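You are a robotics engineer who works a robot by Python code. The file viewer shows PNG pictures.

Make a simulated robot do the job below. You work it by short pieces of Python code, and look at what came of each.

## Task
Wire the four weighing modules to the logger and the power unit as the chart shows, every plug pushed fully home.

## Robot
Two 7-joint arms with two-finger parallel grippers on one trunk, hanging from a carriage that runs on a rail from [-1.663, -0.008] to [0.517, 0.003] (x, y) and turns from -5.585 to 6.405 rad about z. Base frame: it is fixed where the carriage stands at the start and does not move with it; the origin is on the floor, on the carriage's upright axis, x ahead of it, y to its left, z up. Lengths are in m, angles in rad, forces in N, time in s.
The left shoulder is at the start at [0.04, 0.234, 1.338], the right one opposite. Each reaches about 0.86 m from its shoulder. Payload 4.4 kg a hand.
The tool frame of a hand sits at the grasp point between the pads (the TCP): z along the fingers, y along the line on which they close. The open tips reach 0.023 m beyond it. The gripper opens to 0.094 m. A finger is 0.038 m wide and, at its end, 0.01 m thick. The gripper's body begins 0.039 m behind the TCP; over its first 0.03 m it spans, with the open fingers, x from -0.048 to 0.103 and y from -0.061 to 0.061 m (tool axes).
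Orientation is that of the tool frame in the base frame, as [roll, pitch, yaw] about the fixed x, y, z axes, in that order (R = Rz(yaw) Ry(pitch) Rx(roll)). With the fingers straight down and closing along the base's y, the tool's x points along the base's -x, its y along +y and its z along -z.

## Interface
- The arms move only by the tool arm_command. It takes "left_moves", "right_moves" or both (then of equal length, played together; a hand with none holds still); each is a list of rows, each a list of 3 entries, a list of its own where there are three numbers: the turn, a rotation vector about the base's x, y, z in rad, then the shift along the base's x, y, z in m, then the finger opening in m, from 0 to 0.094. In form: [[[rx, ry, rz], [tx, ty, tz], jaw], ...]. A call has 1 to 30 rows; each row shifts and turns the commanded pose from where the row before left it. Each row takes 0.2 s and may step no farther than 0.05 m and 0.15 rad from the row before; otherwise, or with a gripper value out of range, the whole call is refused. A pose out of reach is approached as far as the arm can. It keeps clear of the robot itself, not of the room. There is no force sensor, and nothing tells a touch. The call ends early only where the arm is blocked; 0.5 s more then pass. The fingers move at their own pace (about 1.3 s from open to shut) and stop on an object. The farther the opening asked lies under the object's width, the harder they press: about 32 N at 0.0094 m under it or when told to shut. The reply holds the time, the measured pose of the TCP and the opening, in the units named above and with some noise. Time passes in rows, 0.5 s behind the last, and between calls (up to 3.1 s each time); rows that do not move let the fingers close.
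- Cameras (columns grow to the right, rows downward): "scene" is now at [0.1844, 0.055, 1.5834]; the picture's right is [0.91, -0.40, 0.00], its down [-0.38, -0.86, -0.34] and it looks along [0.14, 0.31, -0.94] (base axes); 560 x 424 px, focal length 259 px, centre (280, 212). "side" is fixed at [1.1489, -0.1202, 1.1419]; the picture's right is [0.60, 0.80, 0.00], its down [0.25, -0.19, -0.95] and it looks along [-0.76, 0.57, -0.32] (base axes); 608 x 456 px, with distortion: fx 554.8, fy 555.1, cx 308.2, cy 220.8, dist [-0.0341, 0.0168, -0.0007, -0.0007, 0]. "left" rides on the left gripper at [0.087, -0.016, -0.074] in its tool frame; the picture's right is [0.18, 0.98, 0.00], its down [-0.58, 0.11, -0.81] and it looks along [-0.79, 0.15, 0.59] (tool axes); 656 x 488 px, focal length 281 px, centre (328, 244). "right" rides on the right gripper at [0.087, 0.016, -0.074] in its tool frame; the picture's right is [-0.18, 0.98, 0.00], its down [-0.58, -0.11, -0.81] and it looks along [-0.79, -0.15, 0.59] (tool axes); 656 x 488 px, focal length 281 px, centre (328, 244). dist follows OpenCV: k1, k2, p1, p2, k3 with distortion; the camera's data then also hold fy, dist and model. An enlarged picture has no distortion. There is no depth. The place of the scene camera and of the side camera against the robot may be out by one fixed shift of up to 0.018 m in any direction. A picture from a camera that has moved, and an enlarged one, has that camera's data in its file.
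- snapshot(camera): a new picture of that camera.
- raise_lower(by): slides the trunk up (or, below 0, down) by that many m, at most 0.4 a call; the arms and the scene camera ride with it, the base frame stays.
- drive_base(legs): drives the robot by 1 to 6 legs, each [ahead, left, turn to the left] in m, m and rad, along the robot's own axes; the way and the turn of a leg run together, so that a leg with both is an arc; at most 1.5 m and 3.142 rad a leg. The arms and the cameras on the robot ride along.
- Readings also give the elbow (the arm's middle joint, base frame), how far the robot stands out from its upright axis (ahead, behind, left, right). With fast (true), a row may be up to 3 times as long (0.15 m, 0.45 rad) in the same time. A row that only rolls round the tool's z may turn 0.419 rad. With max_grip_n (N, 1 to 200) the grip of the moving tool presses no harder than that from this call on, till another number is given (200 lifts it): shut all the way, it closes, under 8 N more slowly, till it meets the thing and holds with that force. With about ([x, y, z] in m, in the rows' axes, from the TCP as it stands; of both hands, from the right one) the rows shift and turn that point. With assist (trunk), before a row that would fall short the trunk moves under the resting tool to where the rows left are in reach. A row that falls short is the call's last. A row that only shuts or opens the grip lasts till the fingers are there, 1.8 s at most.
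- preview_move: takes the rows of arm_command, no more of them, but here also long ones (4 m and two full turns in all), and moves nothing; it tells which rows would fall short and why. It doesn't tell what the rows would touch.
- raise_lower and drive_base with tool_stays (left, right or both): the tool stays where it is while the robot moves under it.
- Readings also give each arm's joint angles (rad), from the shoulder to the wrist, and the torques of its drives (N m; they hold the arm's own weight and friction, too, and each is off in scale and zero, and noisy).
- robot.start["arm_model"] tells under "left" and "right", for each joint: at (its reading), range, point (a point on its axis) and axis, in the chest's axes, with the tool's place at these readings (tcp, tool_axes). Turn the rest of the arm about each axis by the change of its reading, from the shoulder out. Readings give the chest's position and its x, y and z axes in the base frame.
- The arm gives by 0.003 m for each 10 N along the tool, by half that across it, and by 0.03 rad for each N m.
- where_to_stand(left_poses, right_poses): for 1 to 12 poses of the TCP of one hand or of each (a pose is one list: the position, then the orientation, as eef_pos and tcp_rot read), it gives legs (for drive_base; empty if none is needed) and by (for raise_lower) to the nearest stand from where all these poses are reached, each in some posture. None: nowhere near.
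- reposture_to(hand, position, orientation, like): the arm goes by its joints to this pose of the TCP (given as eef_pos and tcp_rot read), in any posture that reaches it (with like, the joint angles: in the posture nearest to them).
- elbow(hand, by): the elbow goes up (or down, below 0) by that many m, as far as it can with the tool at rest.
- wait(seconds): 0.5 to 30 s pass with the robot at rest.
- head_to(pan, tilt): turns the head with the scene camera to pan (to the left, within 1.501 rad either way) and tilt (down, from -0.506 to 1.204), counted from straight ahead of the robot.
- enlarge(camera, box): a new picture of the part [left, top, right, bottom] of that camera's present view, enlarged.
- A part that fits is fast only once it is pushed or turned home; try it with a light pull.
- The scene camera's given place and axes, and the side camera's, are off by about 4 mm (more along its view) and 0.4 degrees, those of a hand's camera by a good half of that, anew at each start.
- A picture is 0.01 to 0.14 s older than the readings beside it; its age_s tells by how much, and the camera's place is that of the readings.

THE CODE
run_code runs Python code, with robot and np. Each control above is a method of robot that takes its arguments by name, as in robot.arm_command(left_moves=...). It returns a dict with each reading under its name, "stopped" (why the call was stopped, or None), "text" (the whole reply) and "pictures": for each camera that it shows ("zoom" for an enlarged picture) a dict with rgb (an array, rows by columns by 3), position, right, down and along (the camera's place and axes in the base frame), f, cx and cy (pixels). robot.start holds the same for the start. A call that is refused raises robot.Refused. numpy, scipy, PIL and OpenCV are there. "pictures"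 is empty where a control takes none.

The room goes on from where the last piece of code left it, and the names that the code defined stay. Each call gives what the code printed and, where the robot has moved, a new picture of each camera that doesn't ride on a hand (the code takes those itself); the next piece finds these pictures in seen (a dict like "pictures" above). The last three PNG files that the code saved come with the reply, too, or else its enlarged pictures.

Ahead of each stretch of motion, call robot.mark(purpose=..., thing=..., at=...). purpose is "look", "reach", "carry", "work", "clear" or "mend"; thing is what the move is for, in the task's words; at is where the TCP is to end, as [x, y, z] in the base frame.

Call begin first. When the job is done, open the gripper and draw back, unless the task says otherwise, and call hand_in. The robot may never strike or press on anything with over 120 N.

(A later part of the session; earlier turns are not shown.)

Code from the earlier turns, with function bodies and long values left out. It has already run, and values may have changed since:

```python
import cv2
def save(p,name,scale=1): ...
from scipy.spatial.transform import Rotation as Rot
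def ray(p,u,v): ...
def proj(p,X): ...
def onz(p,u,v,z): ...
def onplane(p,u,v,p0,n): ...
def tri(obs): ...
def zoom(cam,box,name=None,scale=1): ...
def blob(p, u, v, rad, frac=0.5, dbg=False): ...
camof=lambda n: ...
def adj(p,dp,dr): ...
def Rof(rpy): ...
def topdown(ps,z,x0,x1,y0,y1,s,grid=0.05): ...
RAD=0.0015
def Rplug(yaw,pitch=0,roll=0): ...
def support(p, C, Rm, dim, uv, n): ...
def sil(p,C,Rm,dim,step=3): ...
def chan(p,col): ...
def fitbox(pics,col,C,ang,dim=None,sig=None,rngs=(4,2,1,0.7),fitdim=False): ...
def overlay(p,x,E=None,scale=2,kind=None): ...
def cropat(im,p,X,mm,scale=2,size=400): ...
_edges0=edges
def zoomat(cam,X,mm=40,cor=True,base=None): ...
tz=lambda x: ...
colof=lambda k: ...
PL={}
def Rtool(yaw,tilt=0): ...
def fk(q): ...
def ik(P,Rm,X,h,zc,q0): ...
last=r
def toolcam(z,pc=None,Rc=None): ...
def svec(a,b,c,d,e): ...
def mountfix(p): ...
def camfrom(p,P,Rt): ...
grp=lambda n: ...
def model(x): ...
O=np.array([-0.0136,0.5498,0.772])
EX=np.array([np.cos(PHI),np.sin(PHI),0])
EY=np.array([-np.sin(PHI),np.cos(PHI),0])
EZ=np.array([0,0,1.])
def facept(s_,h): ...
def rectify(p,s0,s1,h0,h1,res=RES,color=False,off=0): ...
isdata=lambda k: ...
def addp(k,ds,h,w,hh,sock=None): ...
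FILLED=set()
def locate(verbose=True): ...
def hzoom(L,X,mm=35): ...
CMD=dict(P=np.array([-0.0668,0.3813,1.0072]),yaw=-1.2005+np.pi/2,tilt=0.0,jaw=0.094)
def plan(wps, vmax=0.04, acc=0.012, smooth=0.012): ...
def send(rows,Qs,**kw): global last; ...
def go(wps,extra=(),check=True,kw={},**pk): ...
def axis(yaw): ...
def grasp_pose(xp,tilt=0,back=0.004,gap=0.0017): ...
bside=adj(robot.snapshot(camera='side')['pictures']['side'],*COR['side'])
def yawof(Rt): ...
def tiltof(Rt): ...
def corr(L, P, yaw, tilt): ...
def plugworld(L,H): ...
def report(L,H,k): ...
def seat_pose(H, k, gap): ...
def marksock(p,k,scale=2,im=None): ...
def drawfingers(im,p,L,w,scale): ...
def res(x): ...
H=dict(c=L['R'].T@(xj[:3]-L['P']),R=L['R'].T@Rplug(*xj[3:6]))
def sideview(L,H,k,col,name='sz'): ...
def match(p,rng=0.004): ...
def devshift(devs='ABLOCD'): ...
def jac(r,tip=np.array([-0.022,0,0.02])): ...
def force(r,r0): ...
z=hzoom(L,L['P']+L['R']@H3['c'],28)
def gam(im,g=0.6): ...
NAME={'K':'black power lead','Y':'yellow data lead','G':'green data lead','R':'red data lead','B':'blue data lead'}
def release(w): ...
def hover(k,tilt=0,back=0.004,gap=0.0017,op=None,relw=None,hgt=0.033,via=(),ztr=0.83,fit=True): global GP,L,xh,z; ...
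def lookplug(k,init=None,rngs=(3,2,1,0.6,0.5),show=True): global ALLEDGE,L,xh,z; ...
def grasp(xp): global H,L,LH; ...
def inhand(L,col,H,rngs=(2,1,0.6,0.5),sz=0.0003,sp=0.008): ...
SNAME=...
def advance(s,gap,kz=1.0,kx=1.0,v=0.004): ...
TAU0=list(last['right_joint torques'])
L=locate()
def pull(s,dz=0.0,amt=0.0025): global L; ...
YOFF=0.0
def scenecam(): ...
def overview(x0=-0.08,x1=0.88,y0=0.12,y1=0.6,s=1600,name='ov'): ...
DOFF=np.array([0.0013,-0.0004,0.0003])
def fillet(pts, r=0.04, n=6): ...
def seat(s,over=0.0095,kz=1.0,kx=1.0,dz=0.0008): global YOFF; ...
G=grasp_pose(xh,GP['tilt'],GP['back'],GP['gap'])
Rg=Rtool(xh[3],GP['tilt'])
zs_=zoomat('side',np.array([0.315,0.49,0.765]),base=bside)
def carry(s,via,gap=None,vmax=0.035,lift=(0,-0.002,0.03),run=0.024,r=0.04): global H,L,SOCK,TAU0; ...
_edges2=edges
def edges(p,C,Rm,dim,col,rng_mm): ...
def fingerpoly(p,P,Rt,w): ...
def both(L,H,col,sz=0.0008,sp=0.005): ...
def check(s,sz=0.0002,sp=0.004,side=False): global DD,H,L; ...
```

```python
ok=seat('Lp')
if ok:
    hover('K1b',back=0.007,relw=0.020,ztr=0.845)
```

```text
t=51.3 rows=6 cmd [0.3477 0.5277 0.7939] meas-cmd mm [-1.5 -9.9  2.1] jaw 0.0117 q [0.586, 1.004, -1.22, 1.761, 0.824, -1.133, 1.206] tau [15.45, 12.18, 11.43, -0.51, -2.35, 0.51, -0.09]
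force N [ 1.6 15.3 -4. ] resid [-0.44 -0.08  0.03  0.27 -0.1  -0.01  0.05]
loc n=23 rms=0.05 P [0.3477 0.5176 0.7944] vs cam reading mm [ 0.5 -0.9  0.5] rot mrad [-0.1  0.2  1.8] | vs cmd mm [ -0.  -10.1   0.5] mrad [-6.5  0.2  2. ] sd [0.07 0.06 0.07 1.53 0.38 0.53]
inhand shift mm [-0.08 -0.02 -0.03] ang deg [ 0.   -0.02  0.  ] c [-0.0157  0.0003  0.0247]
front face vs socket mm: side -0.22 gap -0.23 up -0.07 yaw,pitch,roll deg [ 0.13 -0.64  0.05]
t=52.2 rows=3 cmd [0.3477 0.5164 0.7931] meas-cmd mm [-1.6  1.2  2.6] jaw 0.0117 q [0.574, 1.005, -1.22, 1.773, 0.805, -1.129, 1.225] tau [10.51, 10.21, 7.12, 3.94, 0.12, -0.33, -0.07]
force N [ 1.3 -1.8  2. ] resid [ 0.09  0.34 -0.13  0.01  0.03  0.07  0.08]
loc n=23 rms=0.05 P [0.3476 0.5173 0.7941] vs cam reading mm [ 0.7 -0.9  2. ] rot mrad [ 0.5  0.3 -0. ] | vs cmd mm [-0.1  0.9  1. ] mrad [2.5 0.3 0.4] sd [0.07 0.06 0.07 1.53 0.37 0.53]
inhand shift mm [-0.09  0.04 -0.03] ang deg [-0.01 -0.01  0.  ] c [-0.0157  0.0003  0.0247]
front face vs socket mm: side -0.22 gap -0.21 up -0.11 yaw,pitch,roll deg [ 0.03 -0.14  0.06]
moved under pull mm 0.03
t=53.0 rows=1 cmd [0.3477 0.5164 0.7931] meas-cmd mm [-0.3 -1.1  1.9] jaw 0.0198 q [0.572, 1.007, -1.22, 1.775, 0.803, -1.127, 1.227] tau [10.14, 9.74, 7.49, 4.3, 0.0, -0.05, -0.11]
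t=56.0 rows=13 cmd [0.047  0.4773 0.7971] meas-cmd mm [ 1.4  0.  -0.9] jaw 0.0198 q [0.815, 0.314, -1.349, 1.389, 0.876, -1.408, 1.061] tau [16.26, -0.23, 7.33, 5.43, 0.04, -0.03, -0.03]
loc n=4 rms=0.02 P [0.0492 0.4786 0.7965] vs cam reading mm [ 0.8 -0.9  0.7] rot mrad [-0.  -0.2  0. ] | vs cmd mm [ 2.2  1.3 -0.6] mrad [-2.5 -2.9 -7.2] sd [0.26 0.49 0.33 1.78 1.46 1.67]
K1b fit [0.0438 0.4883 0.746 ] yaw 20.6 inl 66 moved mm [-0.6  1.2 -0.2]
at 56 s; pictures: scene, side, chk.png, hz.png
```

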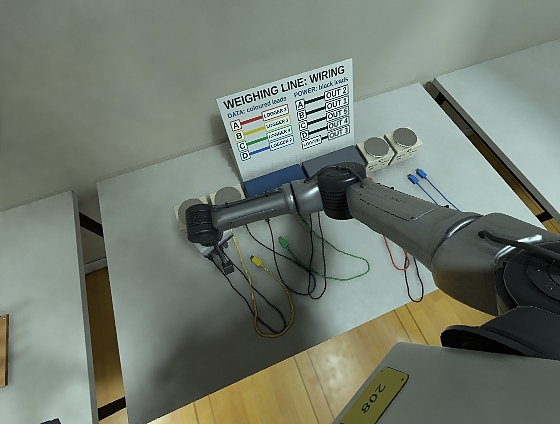

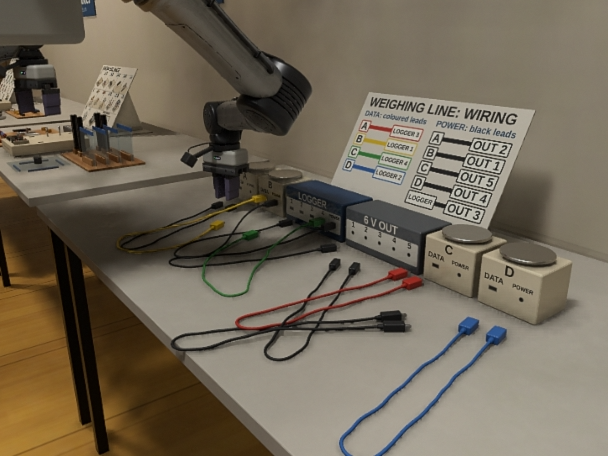

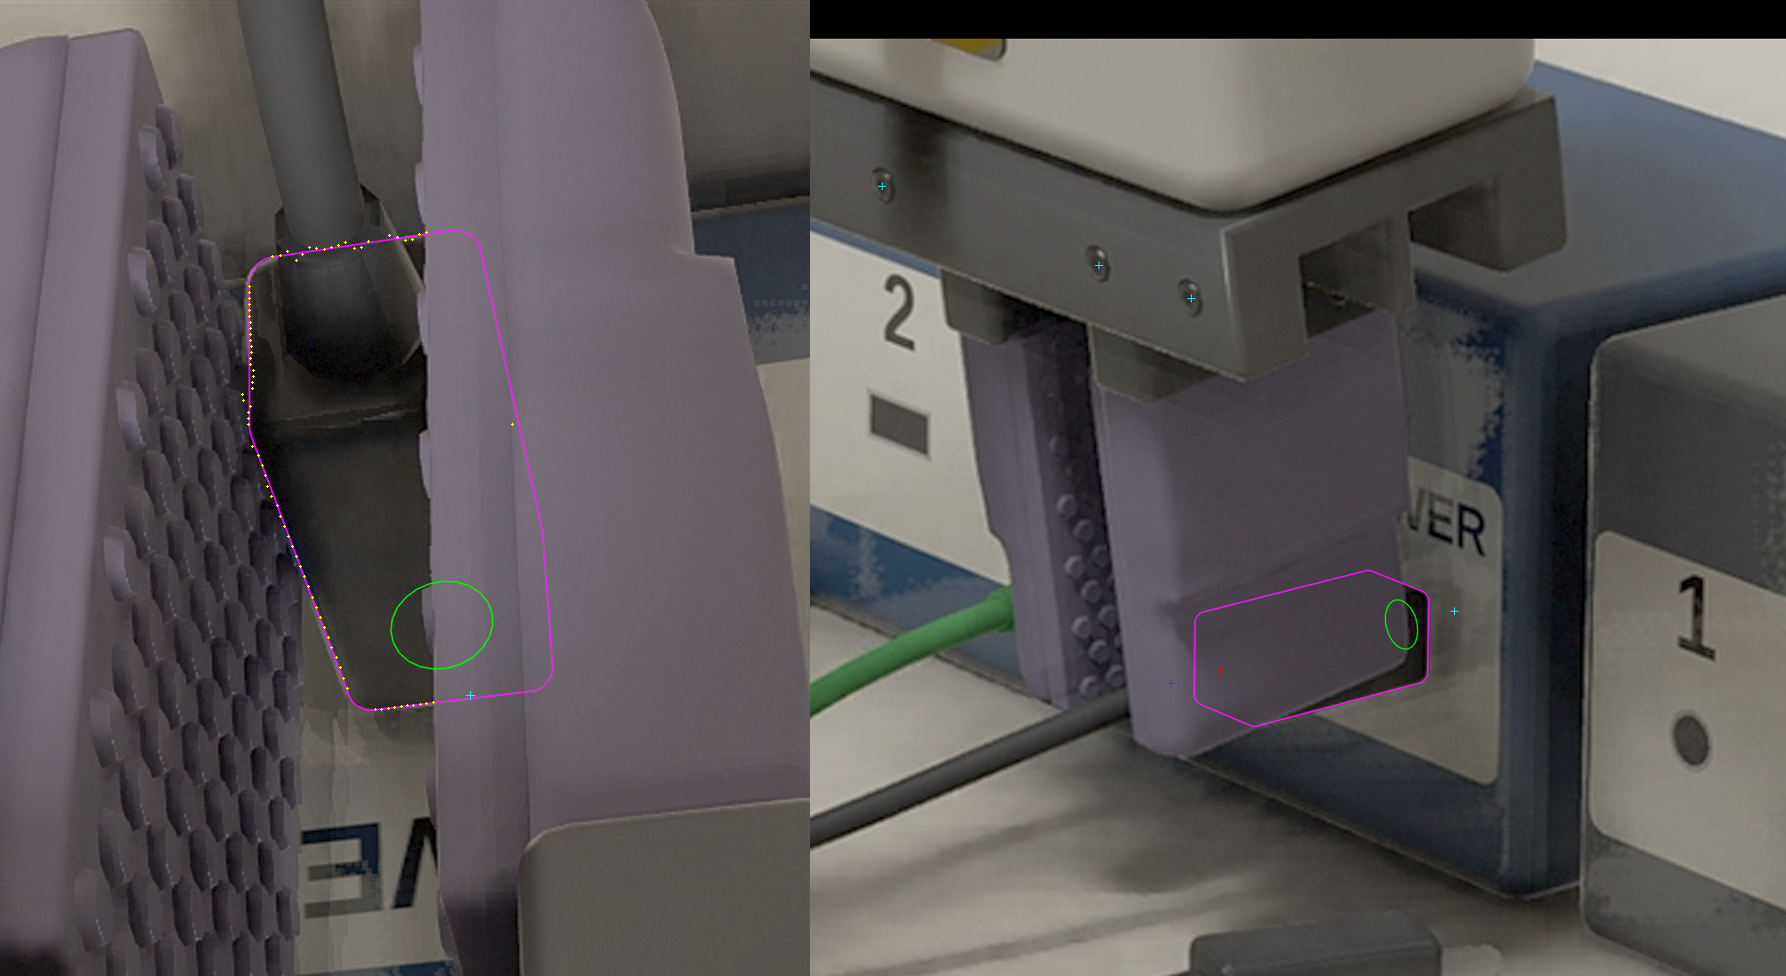

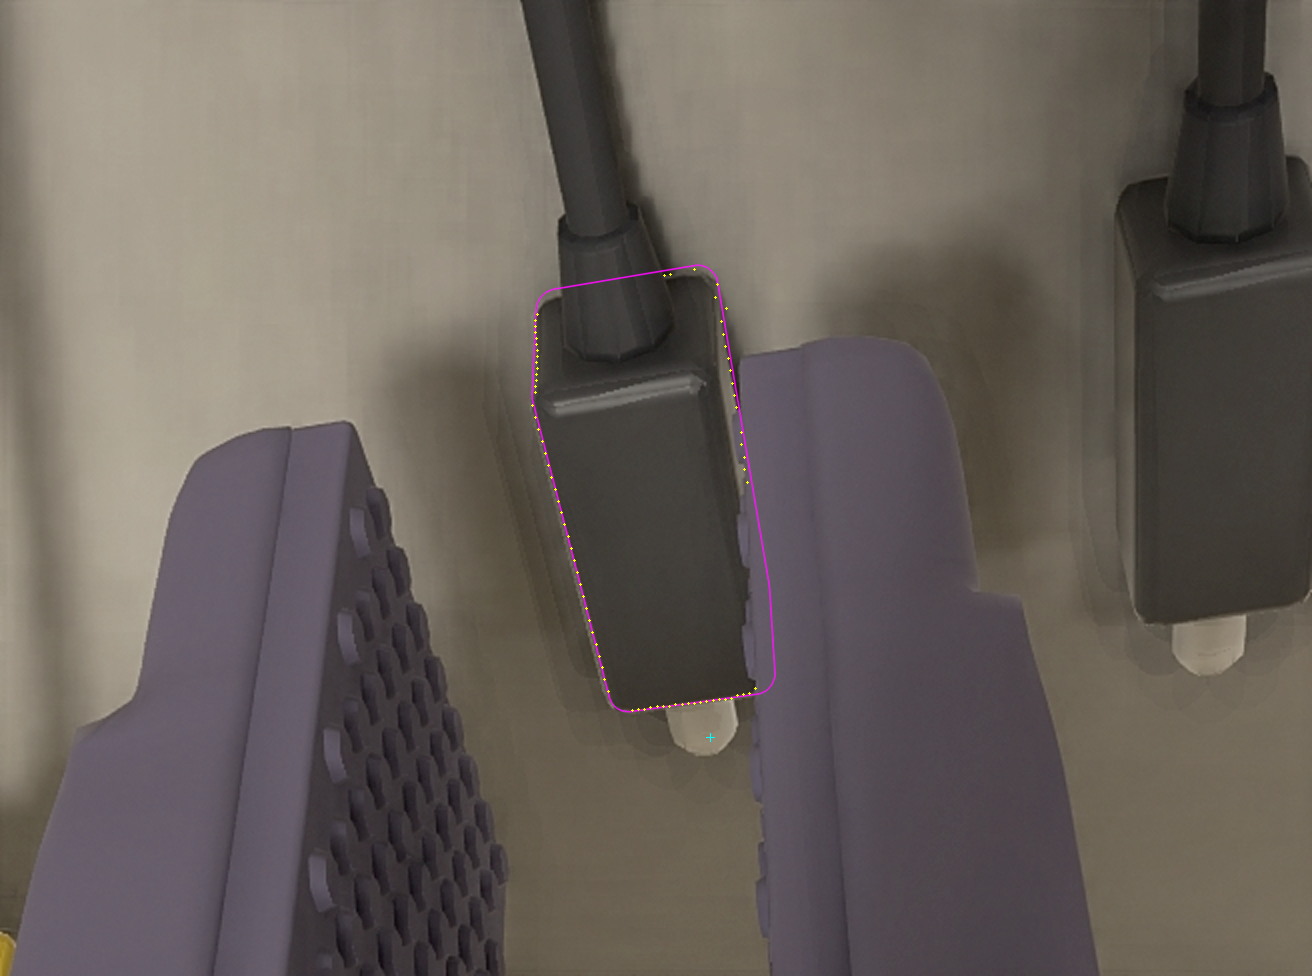

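```python
ZP=0.7454; TZ=0.7395
def seat(s,over=0.0095,kz=1.0,kx=1.0,dz=0.0008):
    global YOFF
    d,e=DD; YOFF=max(-0.0004,(L['P']-CMD['P'])@EY)
    robot.mark(purpose='work',thing='%s plug into %s'%(NAME[GP['k'][0]],SNAME[s]),at=seat_pose(H,s,0)[0].tolist())
    P1=CMD['P']-kx*d[0]*EX-kz*d[2]*EZ; y,t=CMD['yaw'],CMD['tilt']
    if not go([(P1+EY*0.0012,y,t,0,0.0025),(P1+EY*(d[1]-0.006),y,t,0,0.004),(P1+EY*(d[1]+over)+EZ*dz,y,t,0,0.005)],smooth=0.0004): return False
    force(last,TAU0); FILLED.add(s); check(s,sz=0.0001,sp=0.003)
    if DD[0][1]>0.0007: print('NOT HOME'); return False
    g=DD[0][1]; pull(s,dz=dz,amt=0.0028)
    print('moved under pull mm %.2f'%((DD[0][1]-g)*1000)); return DD[0][1]-g<0.0004
grasp(xh)
if 0.0105<last['right_gripper_width']<0.013:
    P0=CMD['P'].copy(); T=np.array([0.035,0.385,1.03])
    robot.mark(purpose='carry',thing='black power lead, drawn out from under the yellow lead, to OUT 2',at=T.tolist())
    pts=fillet([P0,P0+[-0.003,-0.006,0.05],np.array([0.02,0.42,0.92]),T],0.05)
    go([(p_,CMD['yaw'],0.0,0.0,0.012 if i<2 else 0.033) for i,p_ in enumerate(pts)],smooth=0.001)
    zoom('side',[60,20,400,275],'s1',2); zoom('scene',[150,170,370,336+20],'s2',2)
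```

```text
t=57.9 rows=5 cmd [0.0455 0.4767 0.7648] meas-cmd mm [-0.5  0.8  0.5] jaw 0.012 q [0.794, 0.279, -1.379, 1.29, 0.864, -1.332, 1.026] tau [16.64, -0.57, 6.64, 4.7, 0.11, -0.1, -0.08]
loc n=0 rms=0.01 P [0.0462 0.4764 0.7647] vs cam reading mm [ 1.3 -0.6  0.3] rot mrad [-0.1  0.1  0. ] | vs cmd mm [ 0.7 -0.3 -0.1] mrad [-4.3 -3.1  2.6] sd [0.65 1.1  0.43 1.79 1.78 1.78]
TCP z 0.7647 planned 0.7642
inhand shift mm [-0.02  0.8  -0.01] ang deg [-0.01  0.02 -0.  ] c [-0.0121  0.0003  0.0189]
t=61.0 rows=13 cmd [0.035 0.385 1.03 ] meas-cmd mm [-0.9  1.2  1.4] jaw 0.0119 q [1.199, 0.349, -1.407, 1.976, 1.262, -1.735, 1.574] tau [17.4, -0.44, 8.75, 3.41, 0.24, -0.15, -0.09]
at 62 s; pictures: scene, side, hz.png, s1.png, s2.png
```

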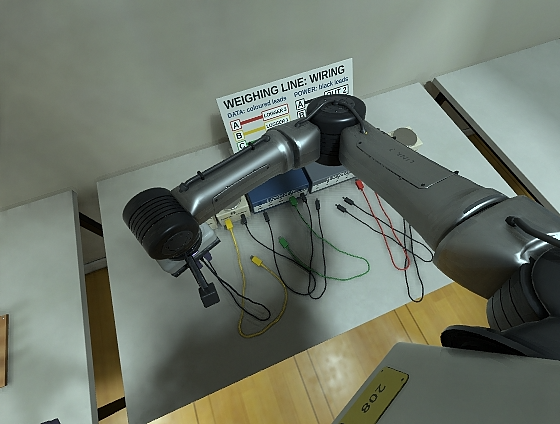

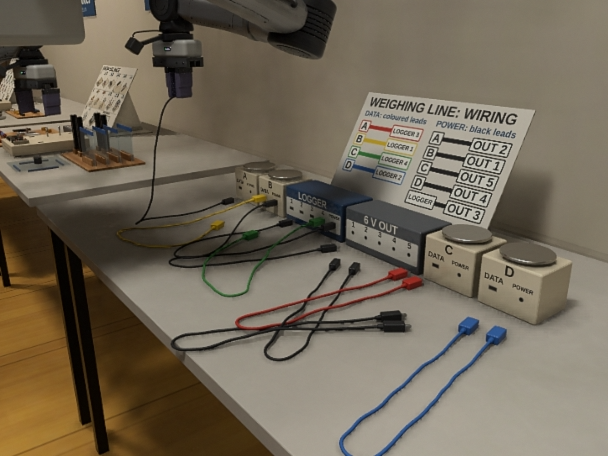

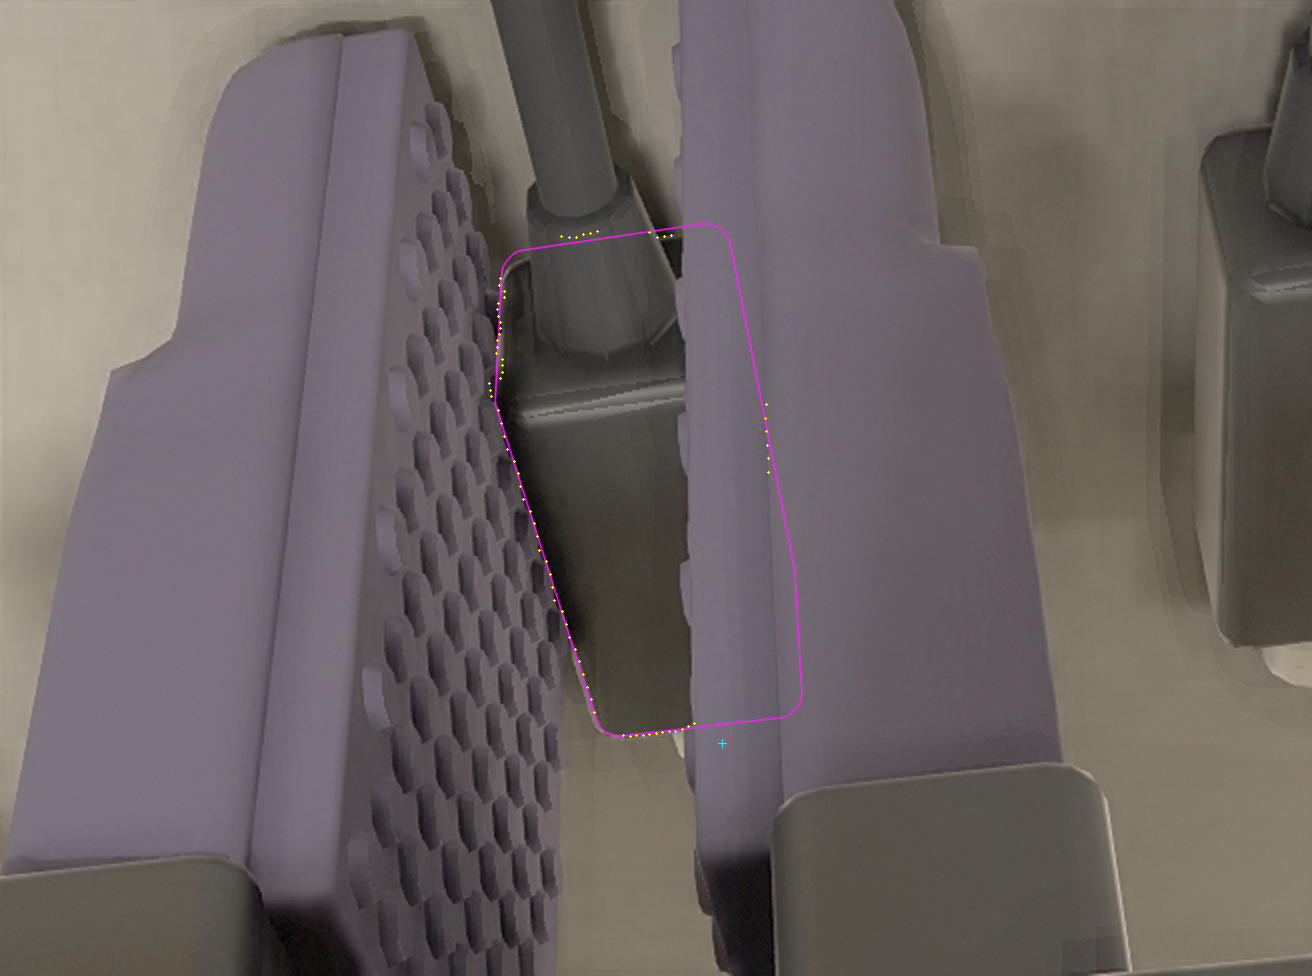

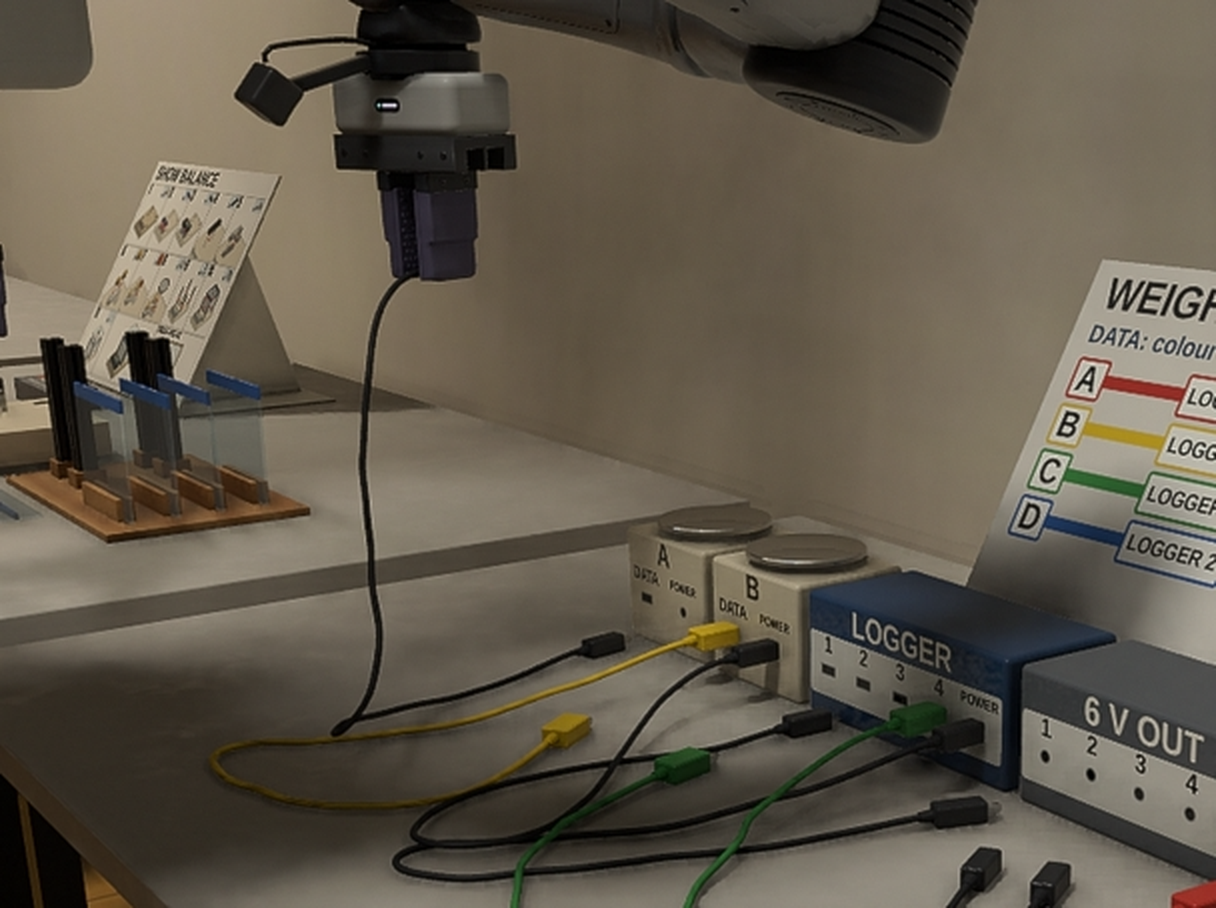

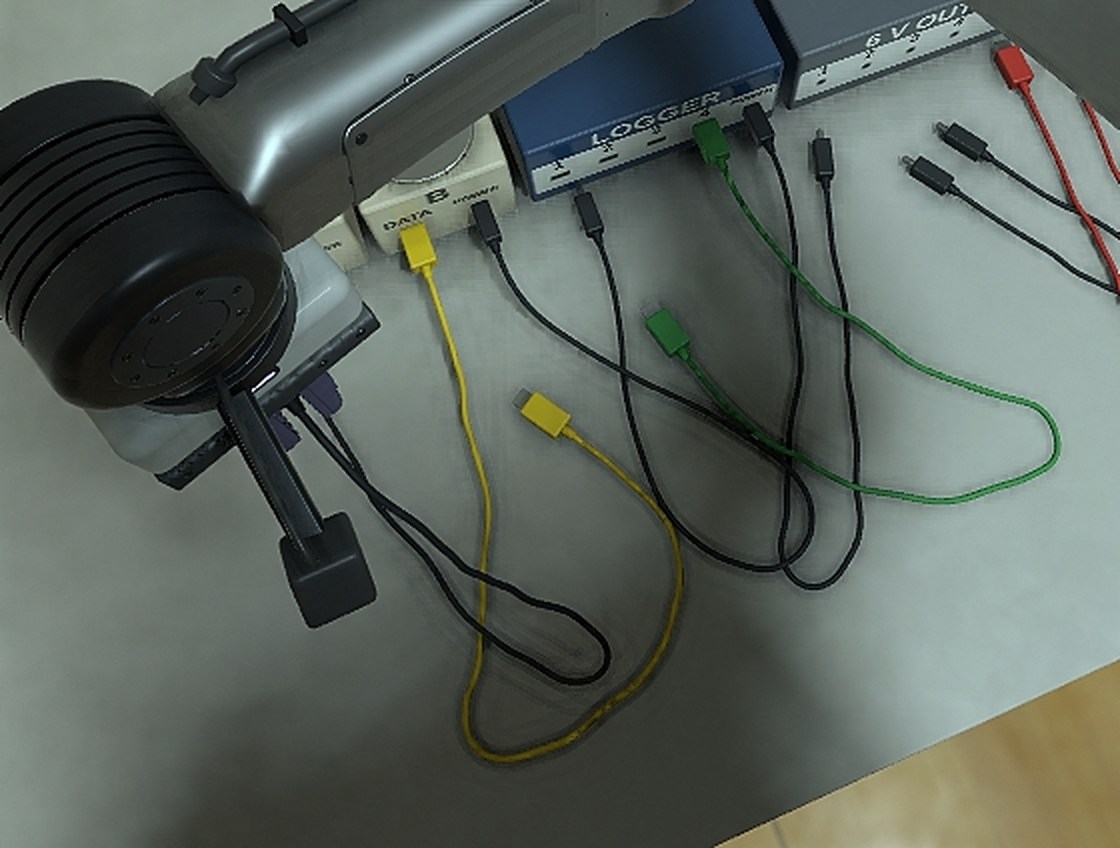

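```python
def carry(s,via,gap=None,vmax=0.035,lift=(0,-0.002,0.03),run=0.024,r=0.04):
    global L,H,TAU0,SOCK
    k=GP['k']; gap=gap or (0.0135 if k[0]=='K' else 0.0155); SOCK=s; Ps,ys,ts=seat_pose(H,s,gap); Pc=Ps-DOFF; P0=CMD['P'].copy(); y0=CMD['yaw']; t0=CMD['tilt']
    robot.mark(purpose='carry',thing='%s to %s'%(NAME[k[0]],SNAME[s]),at=Ps.tolist())
    pts=fillet([P0]+([P0+lift] if lift is not None else [])+[np.array(v,float) for v in via]+[Pc-EY*run,Pc],r)
    d=np.cumsum([np.linalg.norm(b-a) for a,b in zip([P0]+pts[:-1],pts)]); f=np.clip((d-0.008)/max(0.01,d[-1]-0.008-run*0.7),0,1); f=f*f*(3-2*f)
    wps=[(p_,y0+(ys-y0)*fi,t0+(ts-t0)*fi,0.0,0.012 if (di<0.02 or di>d[-1]-0.02) else vmax) for p_,fi,di in zip(pts,f,d)]
    if not go(wps,vmax=vmax,smooth=0.001): return
    TAU0=list(last['right_joint torques']); check(s,side=True)
carry('O2',[(0.2,0.34,0.96),(0.38,0.35,0.86),(0.438,0.44,0.805)],lift=None,r=0.07)
overview()
```

```text
t=66.4 rows=20 cmd [0.4386 0.5114 0.7907] meas-cmd mm [-0.9 -0.   1.7] jaw 0.0119 q [0.81, 1.18, -1.573, 1.702, 1.127, -0.932, 1.035] tau [10.5, 9.64, 7.37, 2.2, 0.01, -0.14, -0.07]
loc n=12 rms=0.04 P [0.4395 0.5113 0.7918] vs cam reading mm [ 0.9 -1.8  0.7] rot mrad [ 0.1 -2.  -0.6] | vs cmd mm [ 0.9 -0.1  1.1] mrad [-0.1 -2.8  3.3] sd [0.09 0.08 0.1  1.73 0.48 0.59]
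both: shift mm [-0.04  0.29 -0.24] side pts 0
inhand shift mm [-0.06  0.1  -0.06] ang deg [ 0.01 -0.03 -0.  ] c [-0.0122  0.0003  0.019 ]
front face vs socket mm: side -0.38 gap 13.15 up 0.77 yaw,pitch,roll deg [ 0.2  -0.03 -0.08]
at 66 s; pictures: scene, side, chk.png, ov.png
```

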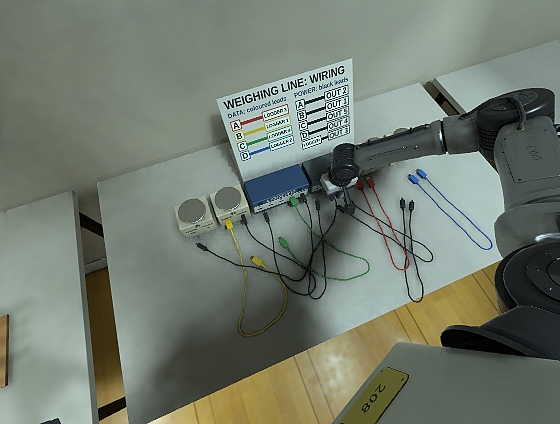

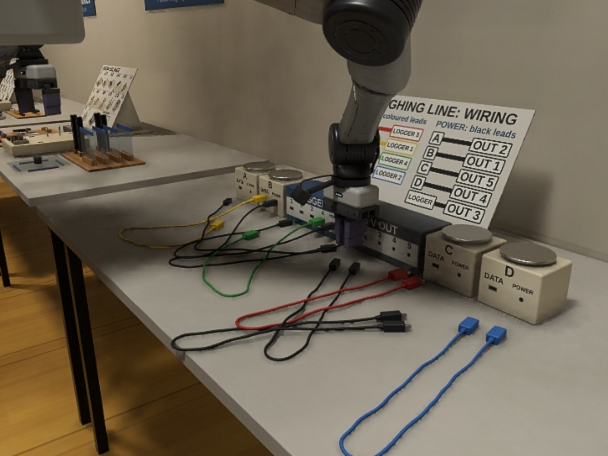

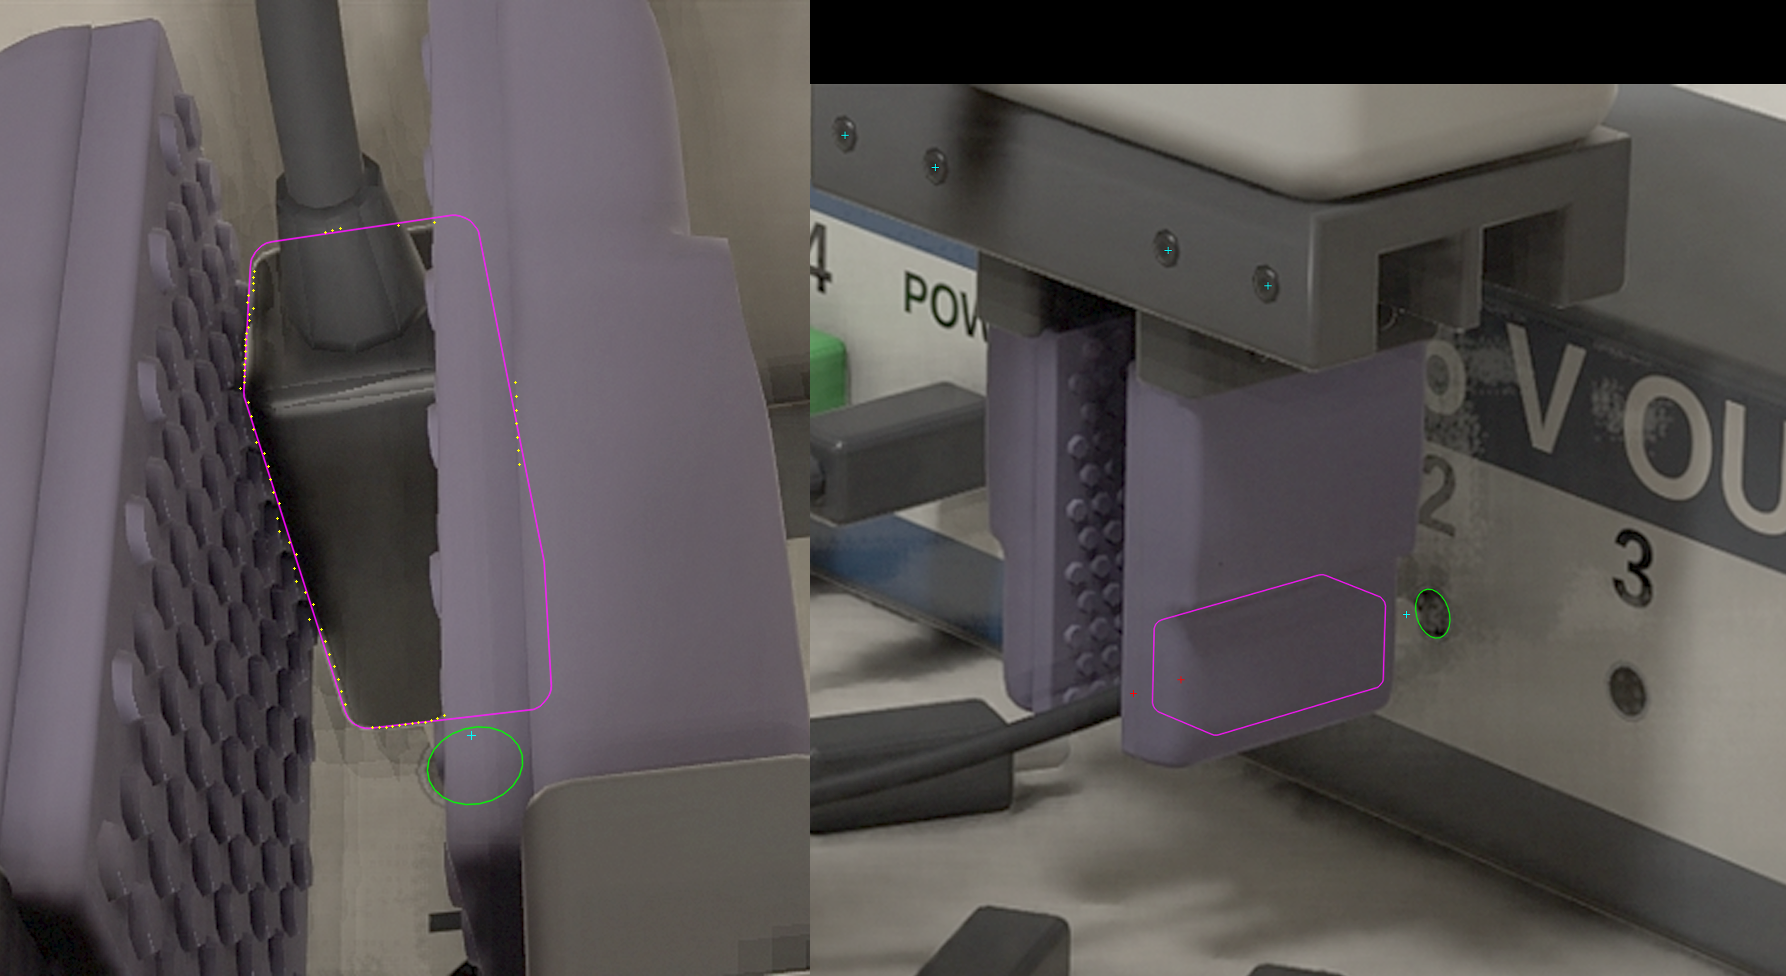

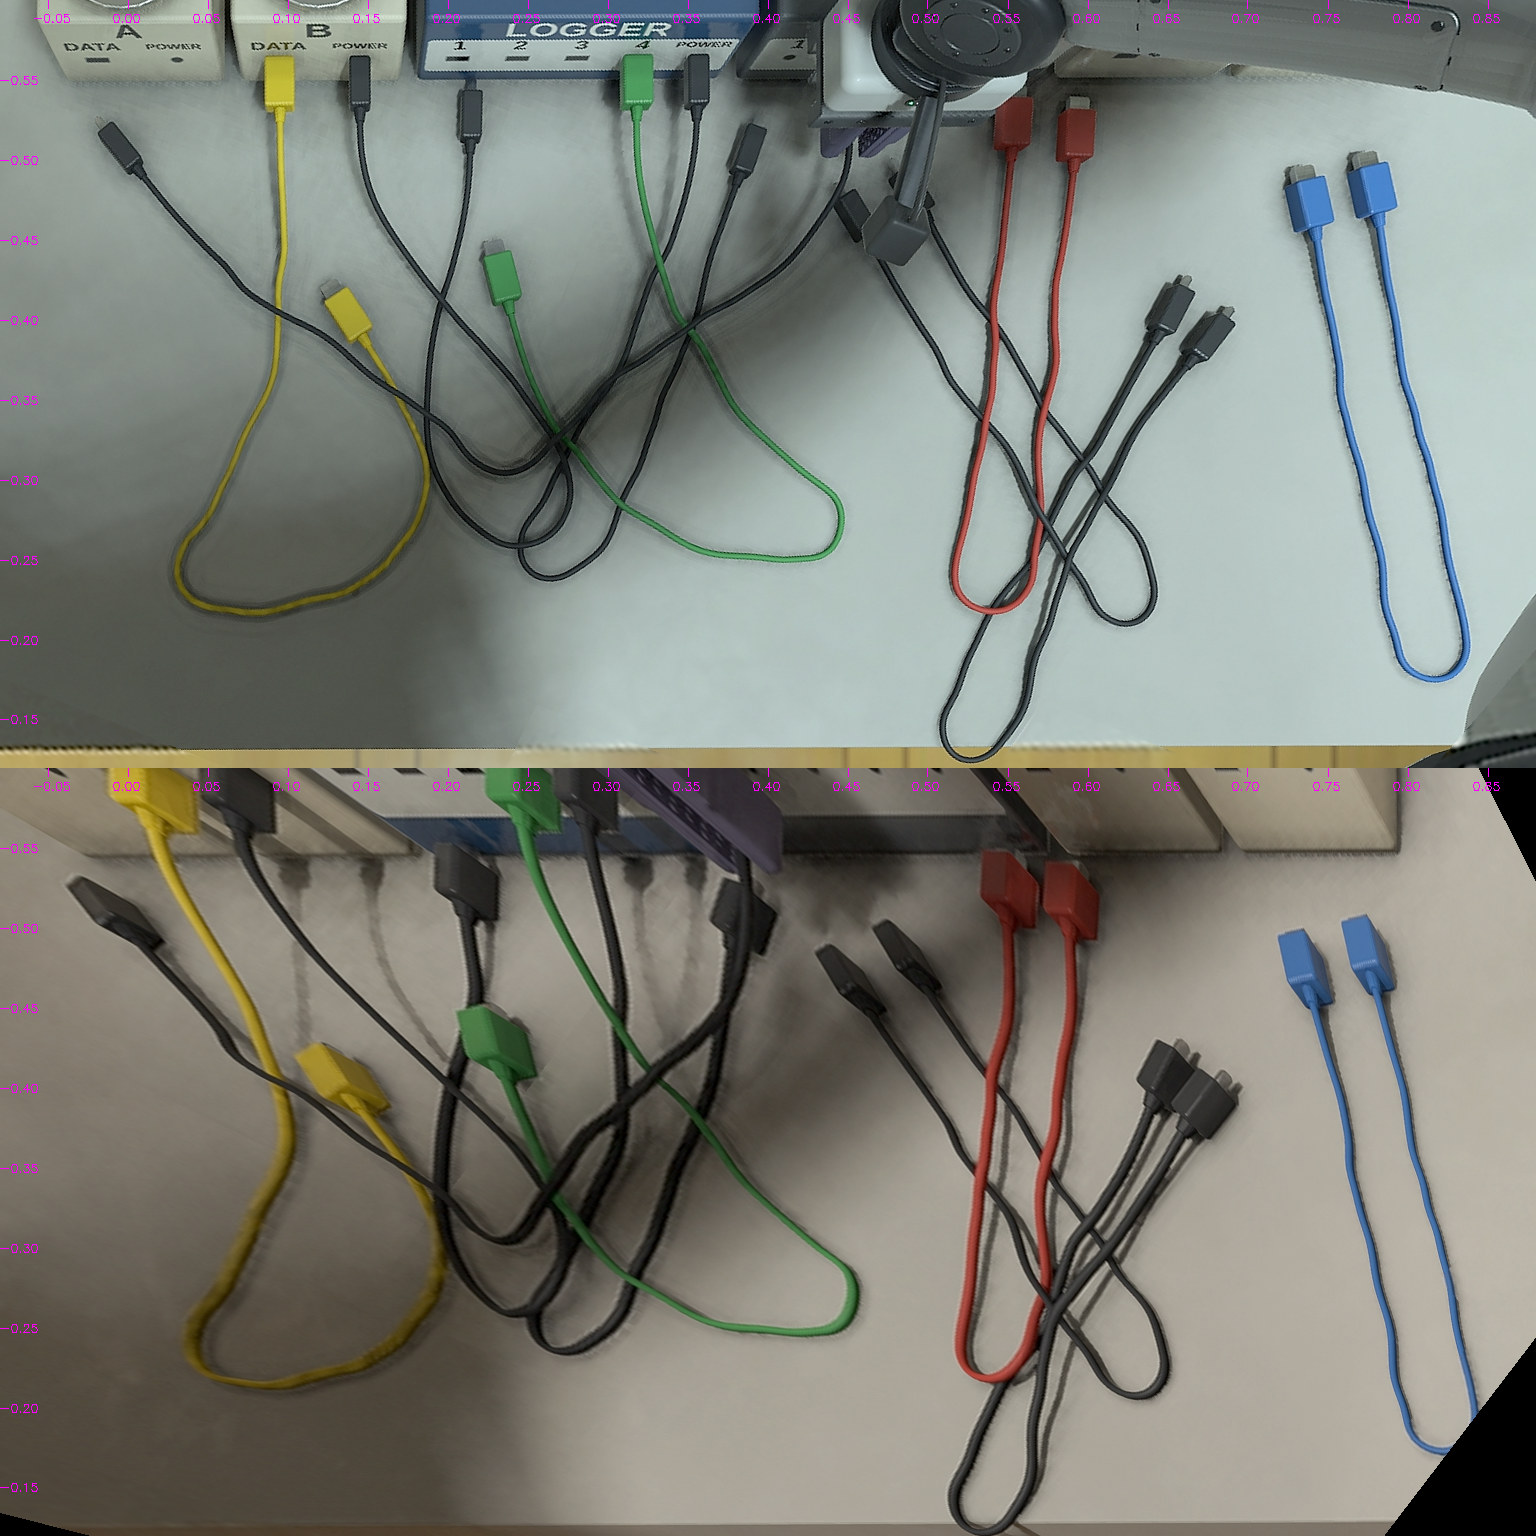

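```python
ok=seat('O2')
def refit(k,guess=None,rngs=(4,3,2,1,0.7),cams=('scene','side')):
    b,n=scenecam(); C=np.r_[PL[k][:2],ZP]; a=PL[k][3]
    if guess is not None: C=np.r_[guess[:2],ZP]; a=np.radians(guess[2])
    ps=[zoomat(c,C,base={'scene':b,'side':bside}[c]) for c in cams]; best=None
    for dy in(0,-0.1,0.1):
        xf,E=fitbox(ps,colof(k),C,[a+dy,0,0],sig=[.006,.006,.001,.2,.01,.01],rngs=rngs)
        sc_=sum((np.abs(N@(xf[:3]-p['position'])+np.abs(N@Rplug(*xf[3:6]))@(xf[6:]-RAD)+RAD)<0.0004).sum() for p,N,e in E)
        if best is None or sc_>best[0]: best=(sc_,xf,E)
    _,xf,E=best; PL[k]=xf; print(k,xf[:3],np.degrees(xf[3:6]).round(1),best[0])
    return np.hstack([cropat(gam(overlay(p,xf,E)),p,xf[:3],40,size=500) for p in ps])
def clearance(xp,tilt,back,gap=0.0017):
    G=grasp_pose(xp,tilt,back,gap); Rt=Rtool(xp[3],tilt); out=[]
    for nm,Q in(('box',[[-0.048,y_,-0.046] for y_ in(-0.021,0.021)]),('rail',[[-0.026,y_,-0.039] for y_ in(-0.048,0.048)]),('body',[[-0.031,y_,-0.058] for y_ in(-0.05,0.05)])):
        W=G+np.array(Q)@Rt.T; i=np.argmax((W-O)@EY); out.append('%s dy %.1f dz %.1f'%(nm,(0.0005-(W[i]-O)@EY)*1000,(W[i,2]-0.82)*1000))
    print(out)
save(refit('K1a',(-0.005,0.507,40)),'fit')
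for t,b_ in((0,0.007),(4,0.008),(6,0.008)): clearance(PL['K1a'],np.radians(t),b_)
```

```text
t=67.8 rows=6 cmd [0.4389 0.5341 0.7907] meas-cmd mm [ 0.1 -9.3  0.9] jaw 0.0119 q [0.826, 1.159, -1.559, 1.646, 1.175, -0.946, 0.976] tau [15.72, 10.96, 10.91, -3.38, -2.05, 1.15, -0.22]
force N [ 1.9 16.9 -7.4] resid [ 0.38 -0.13 -0.11 -0.26  0.04 -0.04 -0.2 ]
loc n=16 rms=0.04 P [0.4397 0.5244 0.7915] vs cam reading mm [ 1.2 -1.4  0.2] rot mrad [ 0.3 -0.4 -0.2] | vs cmd mm [ 0.8 -9.7  0.8] mrad [-9.1 -2.2  4.5] sd [0.07 0.06 0.07 1.73 0.51 0.59]
inhand shift mm [-0.06  0.17 -0.03] ang deg [ 0.   -0.03 -0.01] c [-0.0124  0.0003  0.019 ]
front face vs socket mm: side -0.13 gap 0.08 up 0.17 yaw,pitch,roll deg [ 0.28 -0.58 -0.06]
t=68.7 rows=3 cmd [0.4389 0.5217 0.7899] meas-cmd mm [-0.   2.8  1.2] jaw 0.0119 q [0.812, 1.166, -1.559, 1.665, 1.145, -0.935, 1.005] tau [8.6, 9.67, 5.67, 2.92, 0.57, -0.48, -0.08]
force N [ 0.1 -3.9 -0.4] resid [ 0.14  0.33 -0.12 -0.14  0.07  0.06 -0.01]
loc n=16 rms=0.04 P [0.4396 0.5241 0.7911] vs cam reading mm [ 0.7 -1.5  0.9] rot mrad [0.4 0.  0. ] | vs cmd mm [0.7 2.4 1.2] mrad [ 4.1 -2.6  2.4] sd [0.07 0.06 0.07 1.73 0.51 0.6 ]
inhand shift mm [-0.04  0.06 -0.02] ang deg [ 0.01 -0.03 -0.01] c [-0.0124  0.0002  0.0191]
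front face vs socket mm: side -0.14 gap 0.05 up 0.10 yaw,pitch,roll deg [ 0.16  0.15 -0.09]
moved under pull mm -0.03
K1a [-0.004   0.5065  0.7455] [39.7  0.1 -0.1] 54
['box dy 1.9 dz -9.8', 'rail dy 1.7 dz -16.8', 'body dy -3.4 dz 2.2']
['box dy 6.4 dz -5.3', 'rail dy 5.8 dz -13.8', 'body dy 1.7 dz 5.5']
['box dy 8.4 dz -3.2', 'rail dy 7.5 dz -12.4', 'body dy 3.9 dz 7.0']
at 69 s; pictures: scene, side, chk.png, fit.png
```

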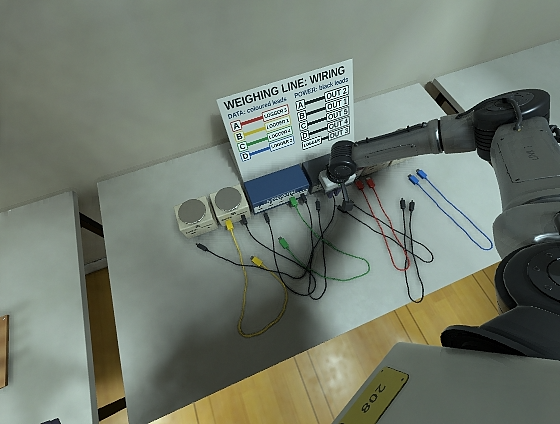

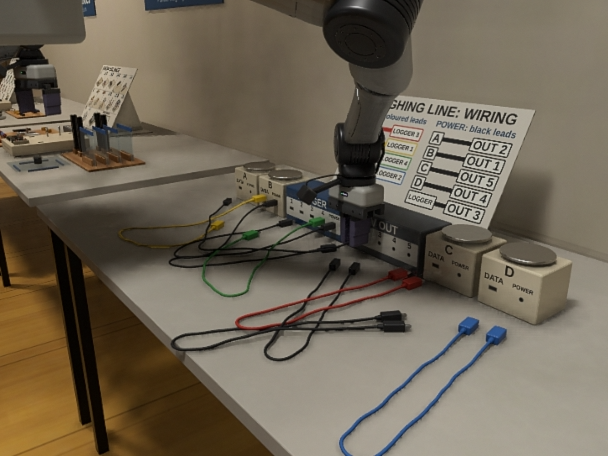

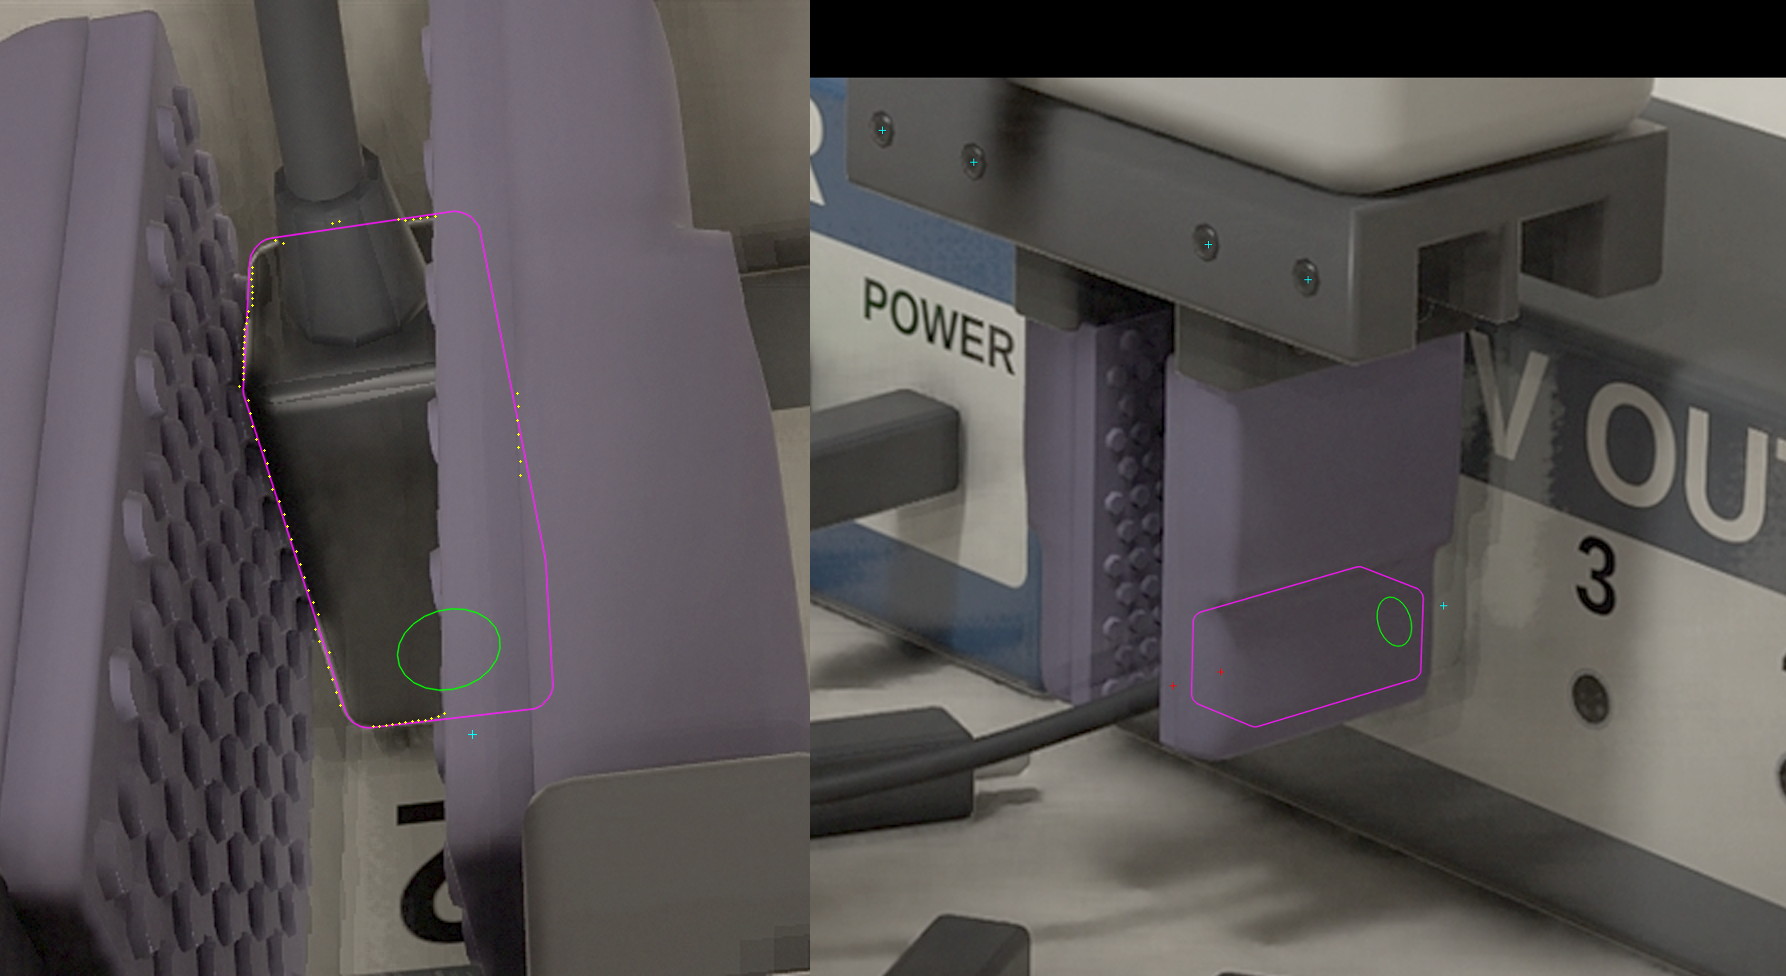

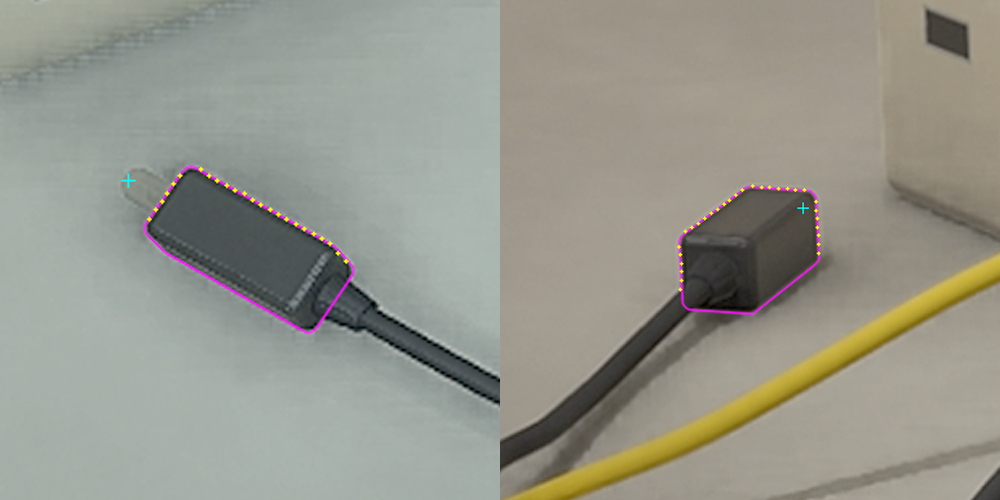

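```python
def lookplug(k,init=None,rngs=(3,2,1,0.6,0.5),show=True):
    global L,z,xh
    xp=PL[k] if init is None else init
    L=locate(); z=hzoom(L,xp[:3]); best=None
    for dy in(0,-0.07,0.07):
        xf,E=fitbox([z],colof(k),np.r_[xp[:2],ZP],[xp[3]+dy,0,0],sig=[.004,.004,.0001,.15,.004,.004],rngs=rngs)
        sc_=sum((np.abs(N@(xf[:3]-p['position'])+np.abs(N@Rplug(*xf[3:6]))@(xf[6:]-RAD)+RAD)<0.00025).sum() for p,N,e in E)
        if best is None or sc_>best[0]: best=(sc_,xf,E)
    _,xh,E=best; print(k,'fit',xh[:3],'yaw %.1f'%np.degrees(xh[3]),'inl',best[0],'moved mm',((xh[:3]-xp[:3])*1000).round(1))
    if show: save(np.hstack([gam(overlay(z,xh,E),0.7)[:,150:1150],cv2.resize(gam(L['base']['rgb'],0.8)[:330,130:530],(1183,976),interpolation=cv2.INTER_CUBIC)])[::1,::1],'hz',0.8)
    return xh
if ok: hover('K1a',tilt=np.radians(4),back=0.008,relw=0.020,ztr=0.85)
```

```text
t=69.7 rows=1 cmd [0.4389 0.5217 0.7899] meas-cmd mm [-0.  -1.4 -0.4] jaw 0.0196 q [0.81, 1.166, -1.559, 1.665, 1.154, -0.934, 1.0] tau [11.13, 9.89, 7.2, 1.99, 0.1, -0.13, -0.14]
t=73.5 rows=16 cmd [0.0034 0.4965 0.7982] meas-cmd mm [ 1.2 -0.3  2.5] jaw 0.0196 q [1.009, 0.227, -1.62, 1.251, 1.028, -1.204, 0.815] tau [18.32, -1.4, 7.73, 3.38, 0.02, 0.09, -0.14]
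loc n=6 rms=0.03 P [0.0055 0.4972 0.7992] vs cam reading mm [ 1.8 -0.4 -0.2] rot mrad [-0.2 -0.3  0.3] | vs cmd mm [2.2 0.7 1. ] mrad [ 2.9 -3.1  0.7] sd [0.12 0.27 0.2  1.78 1.49 1.67]
K1a fit [-0.0041  0.5064  0.7454] yaw 39.5 inl 72 moved mm [-0.  -0.2 -0.1]
at 74 s; pictures: scene, side, hz.png
```

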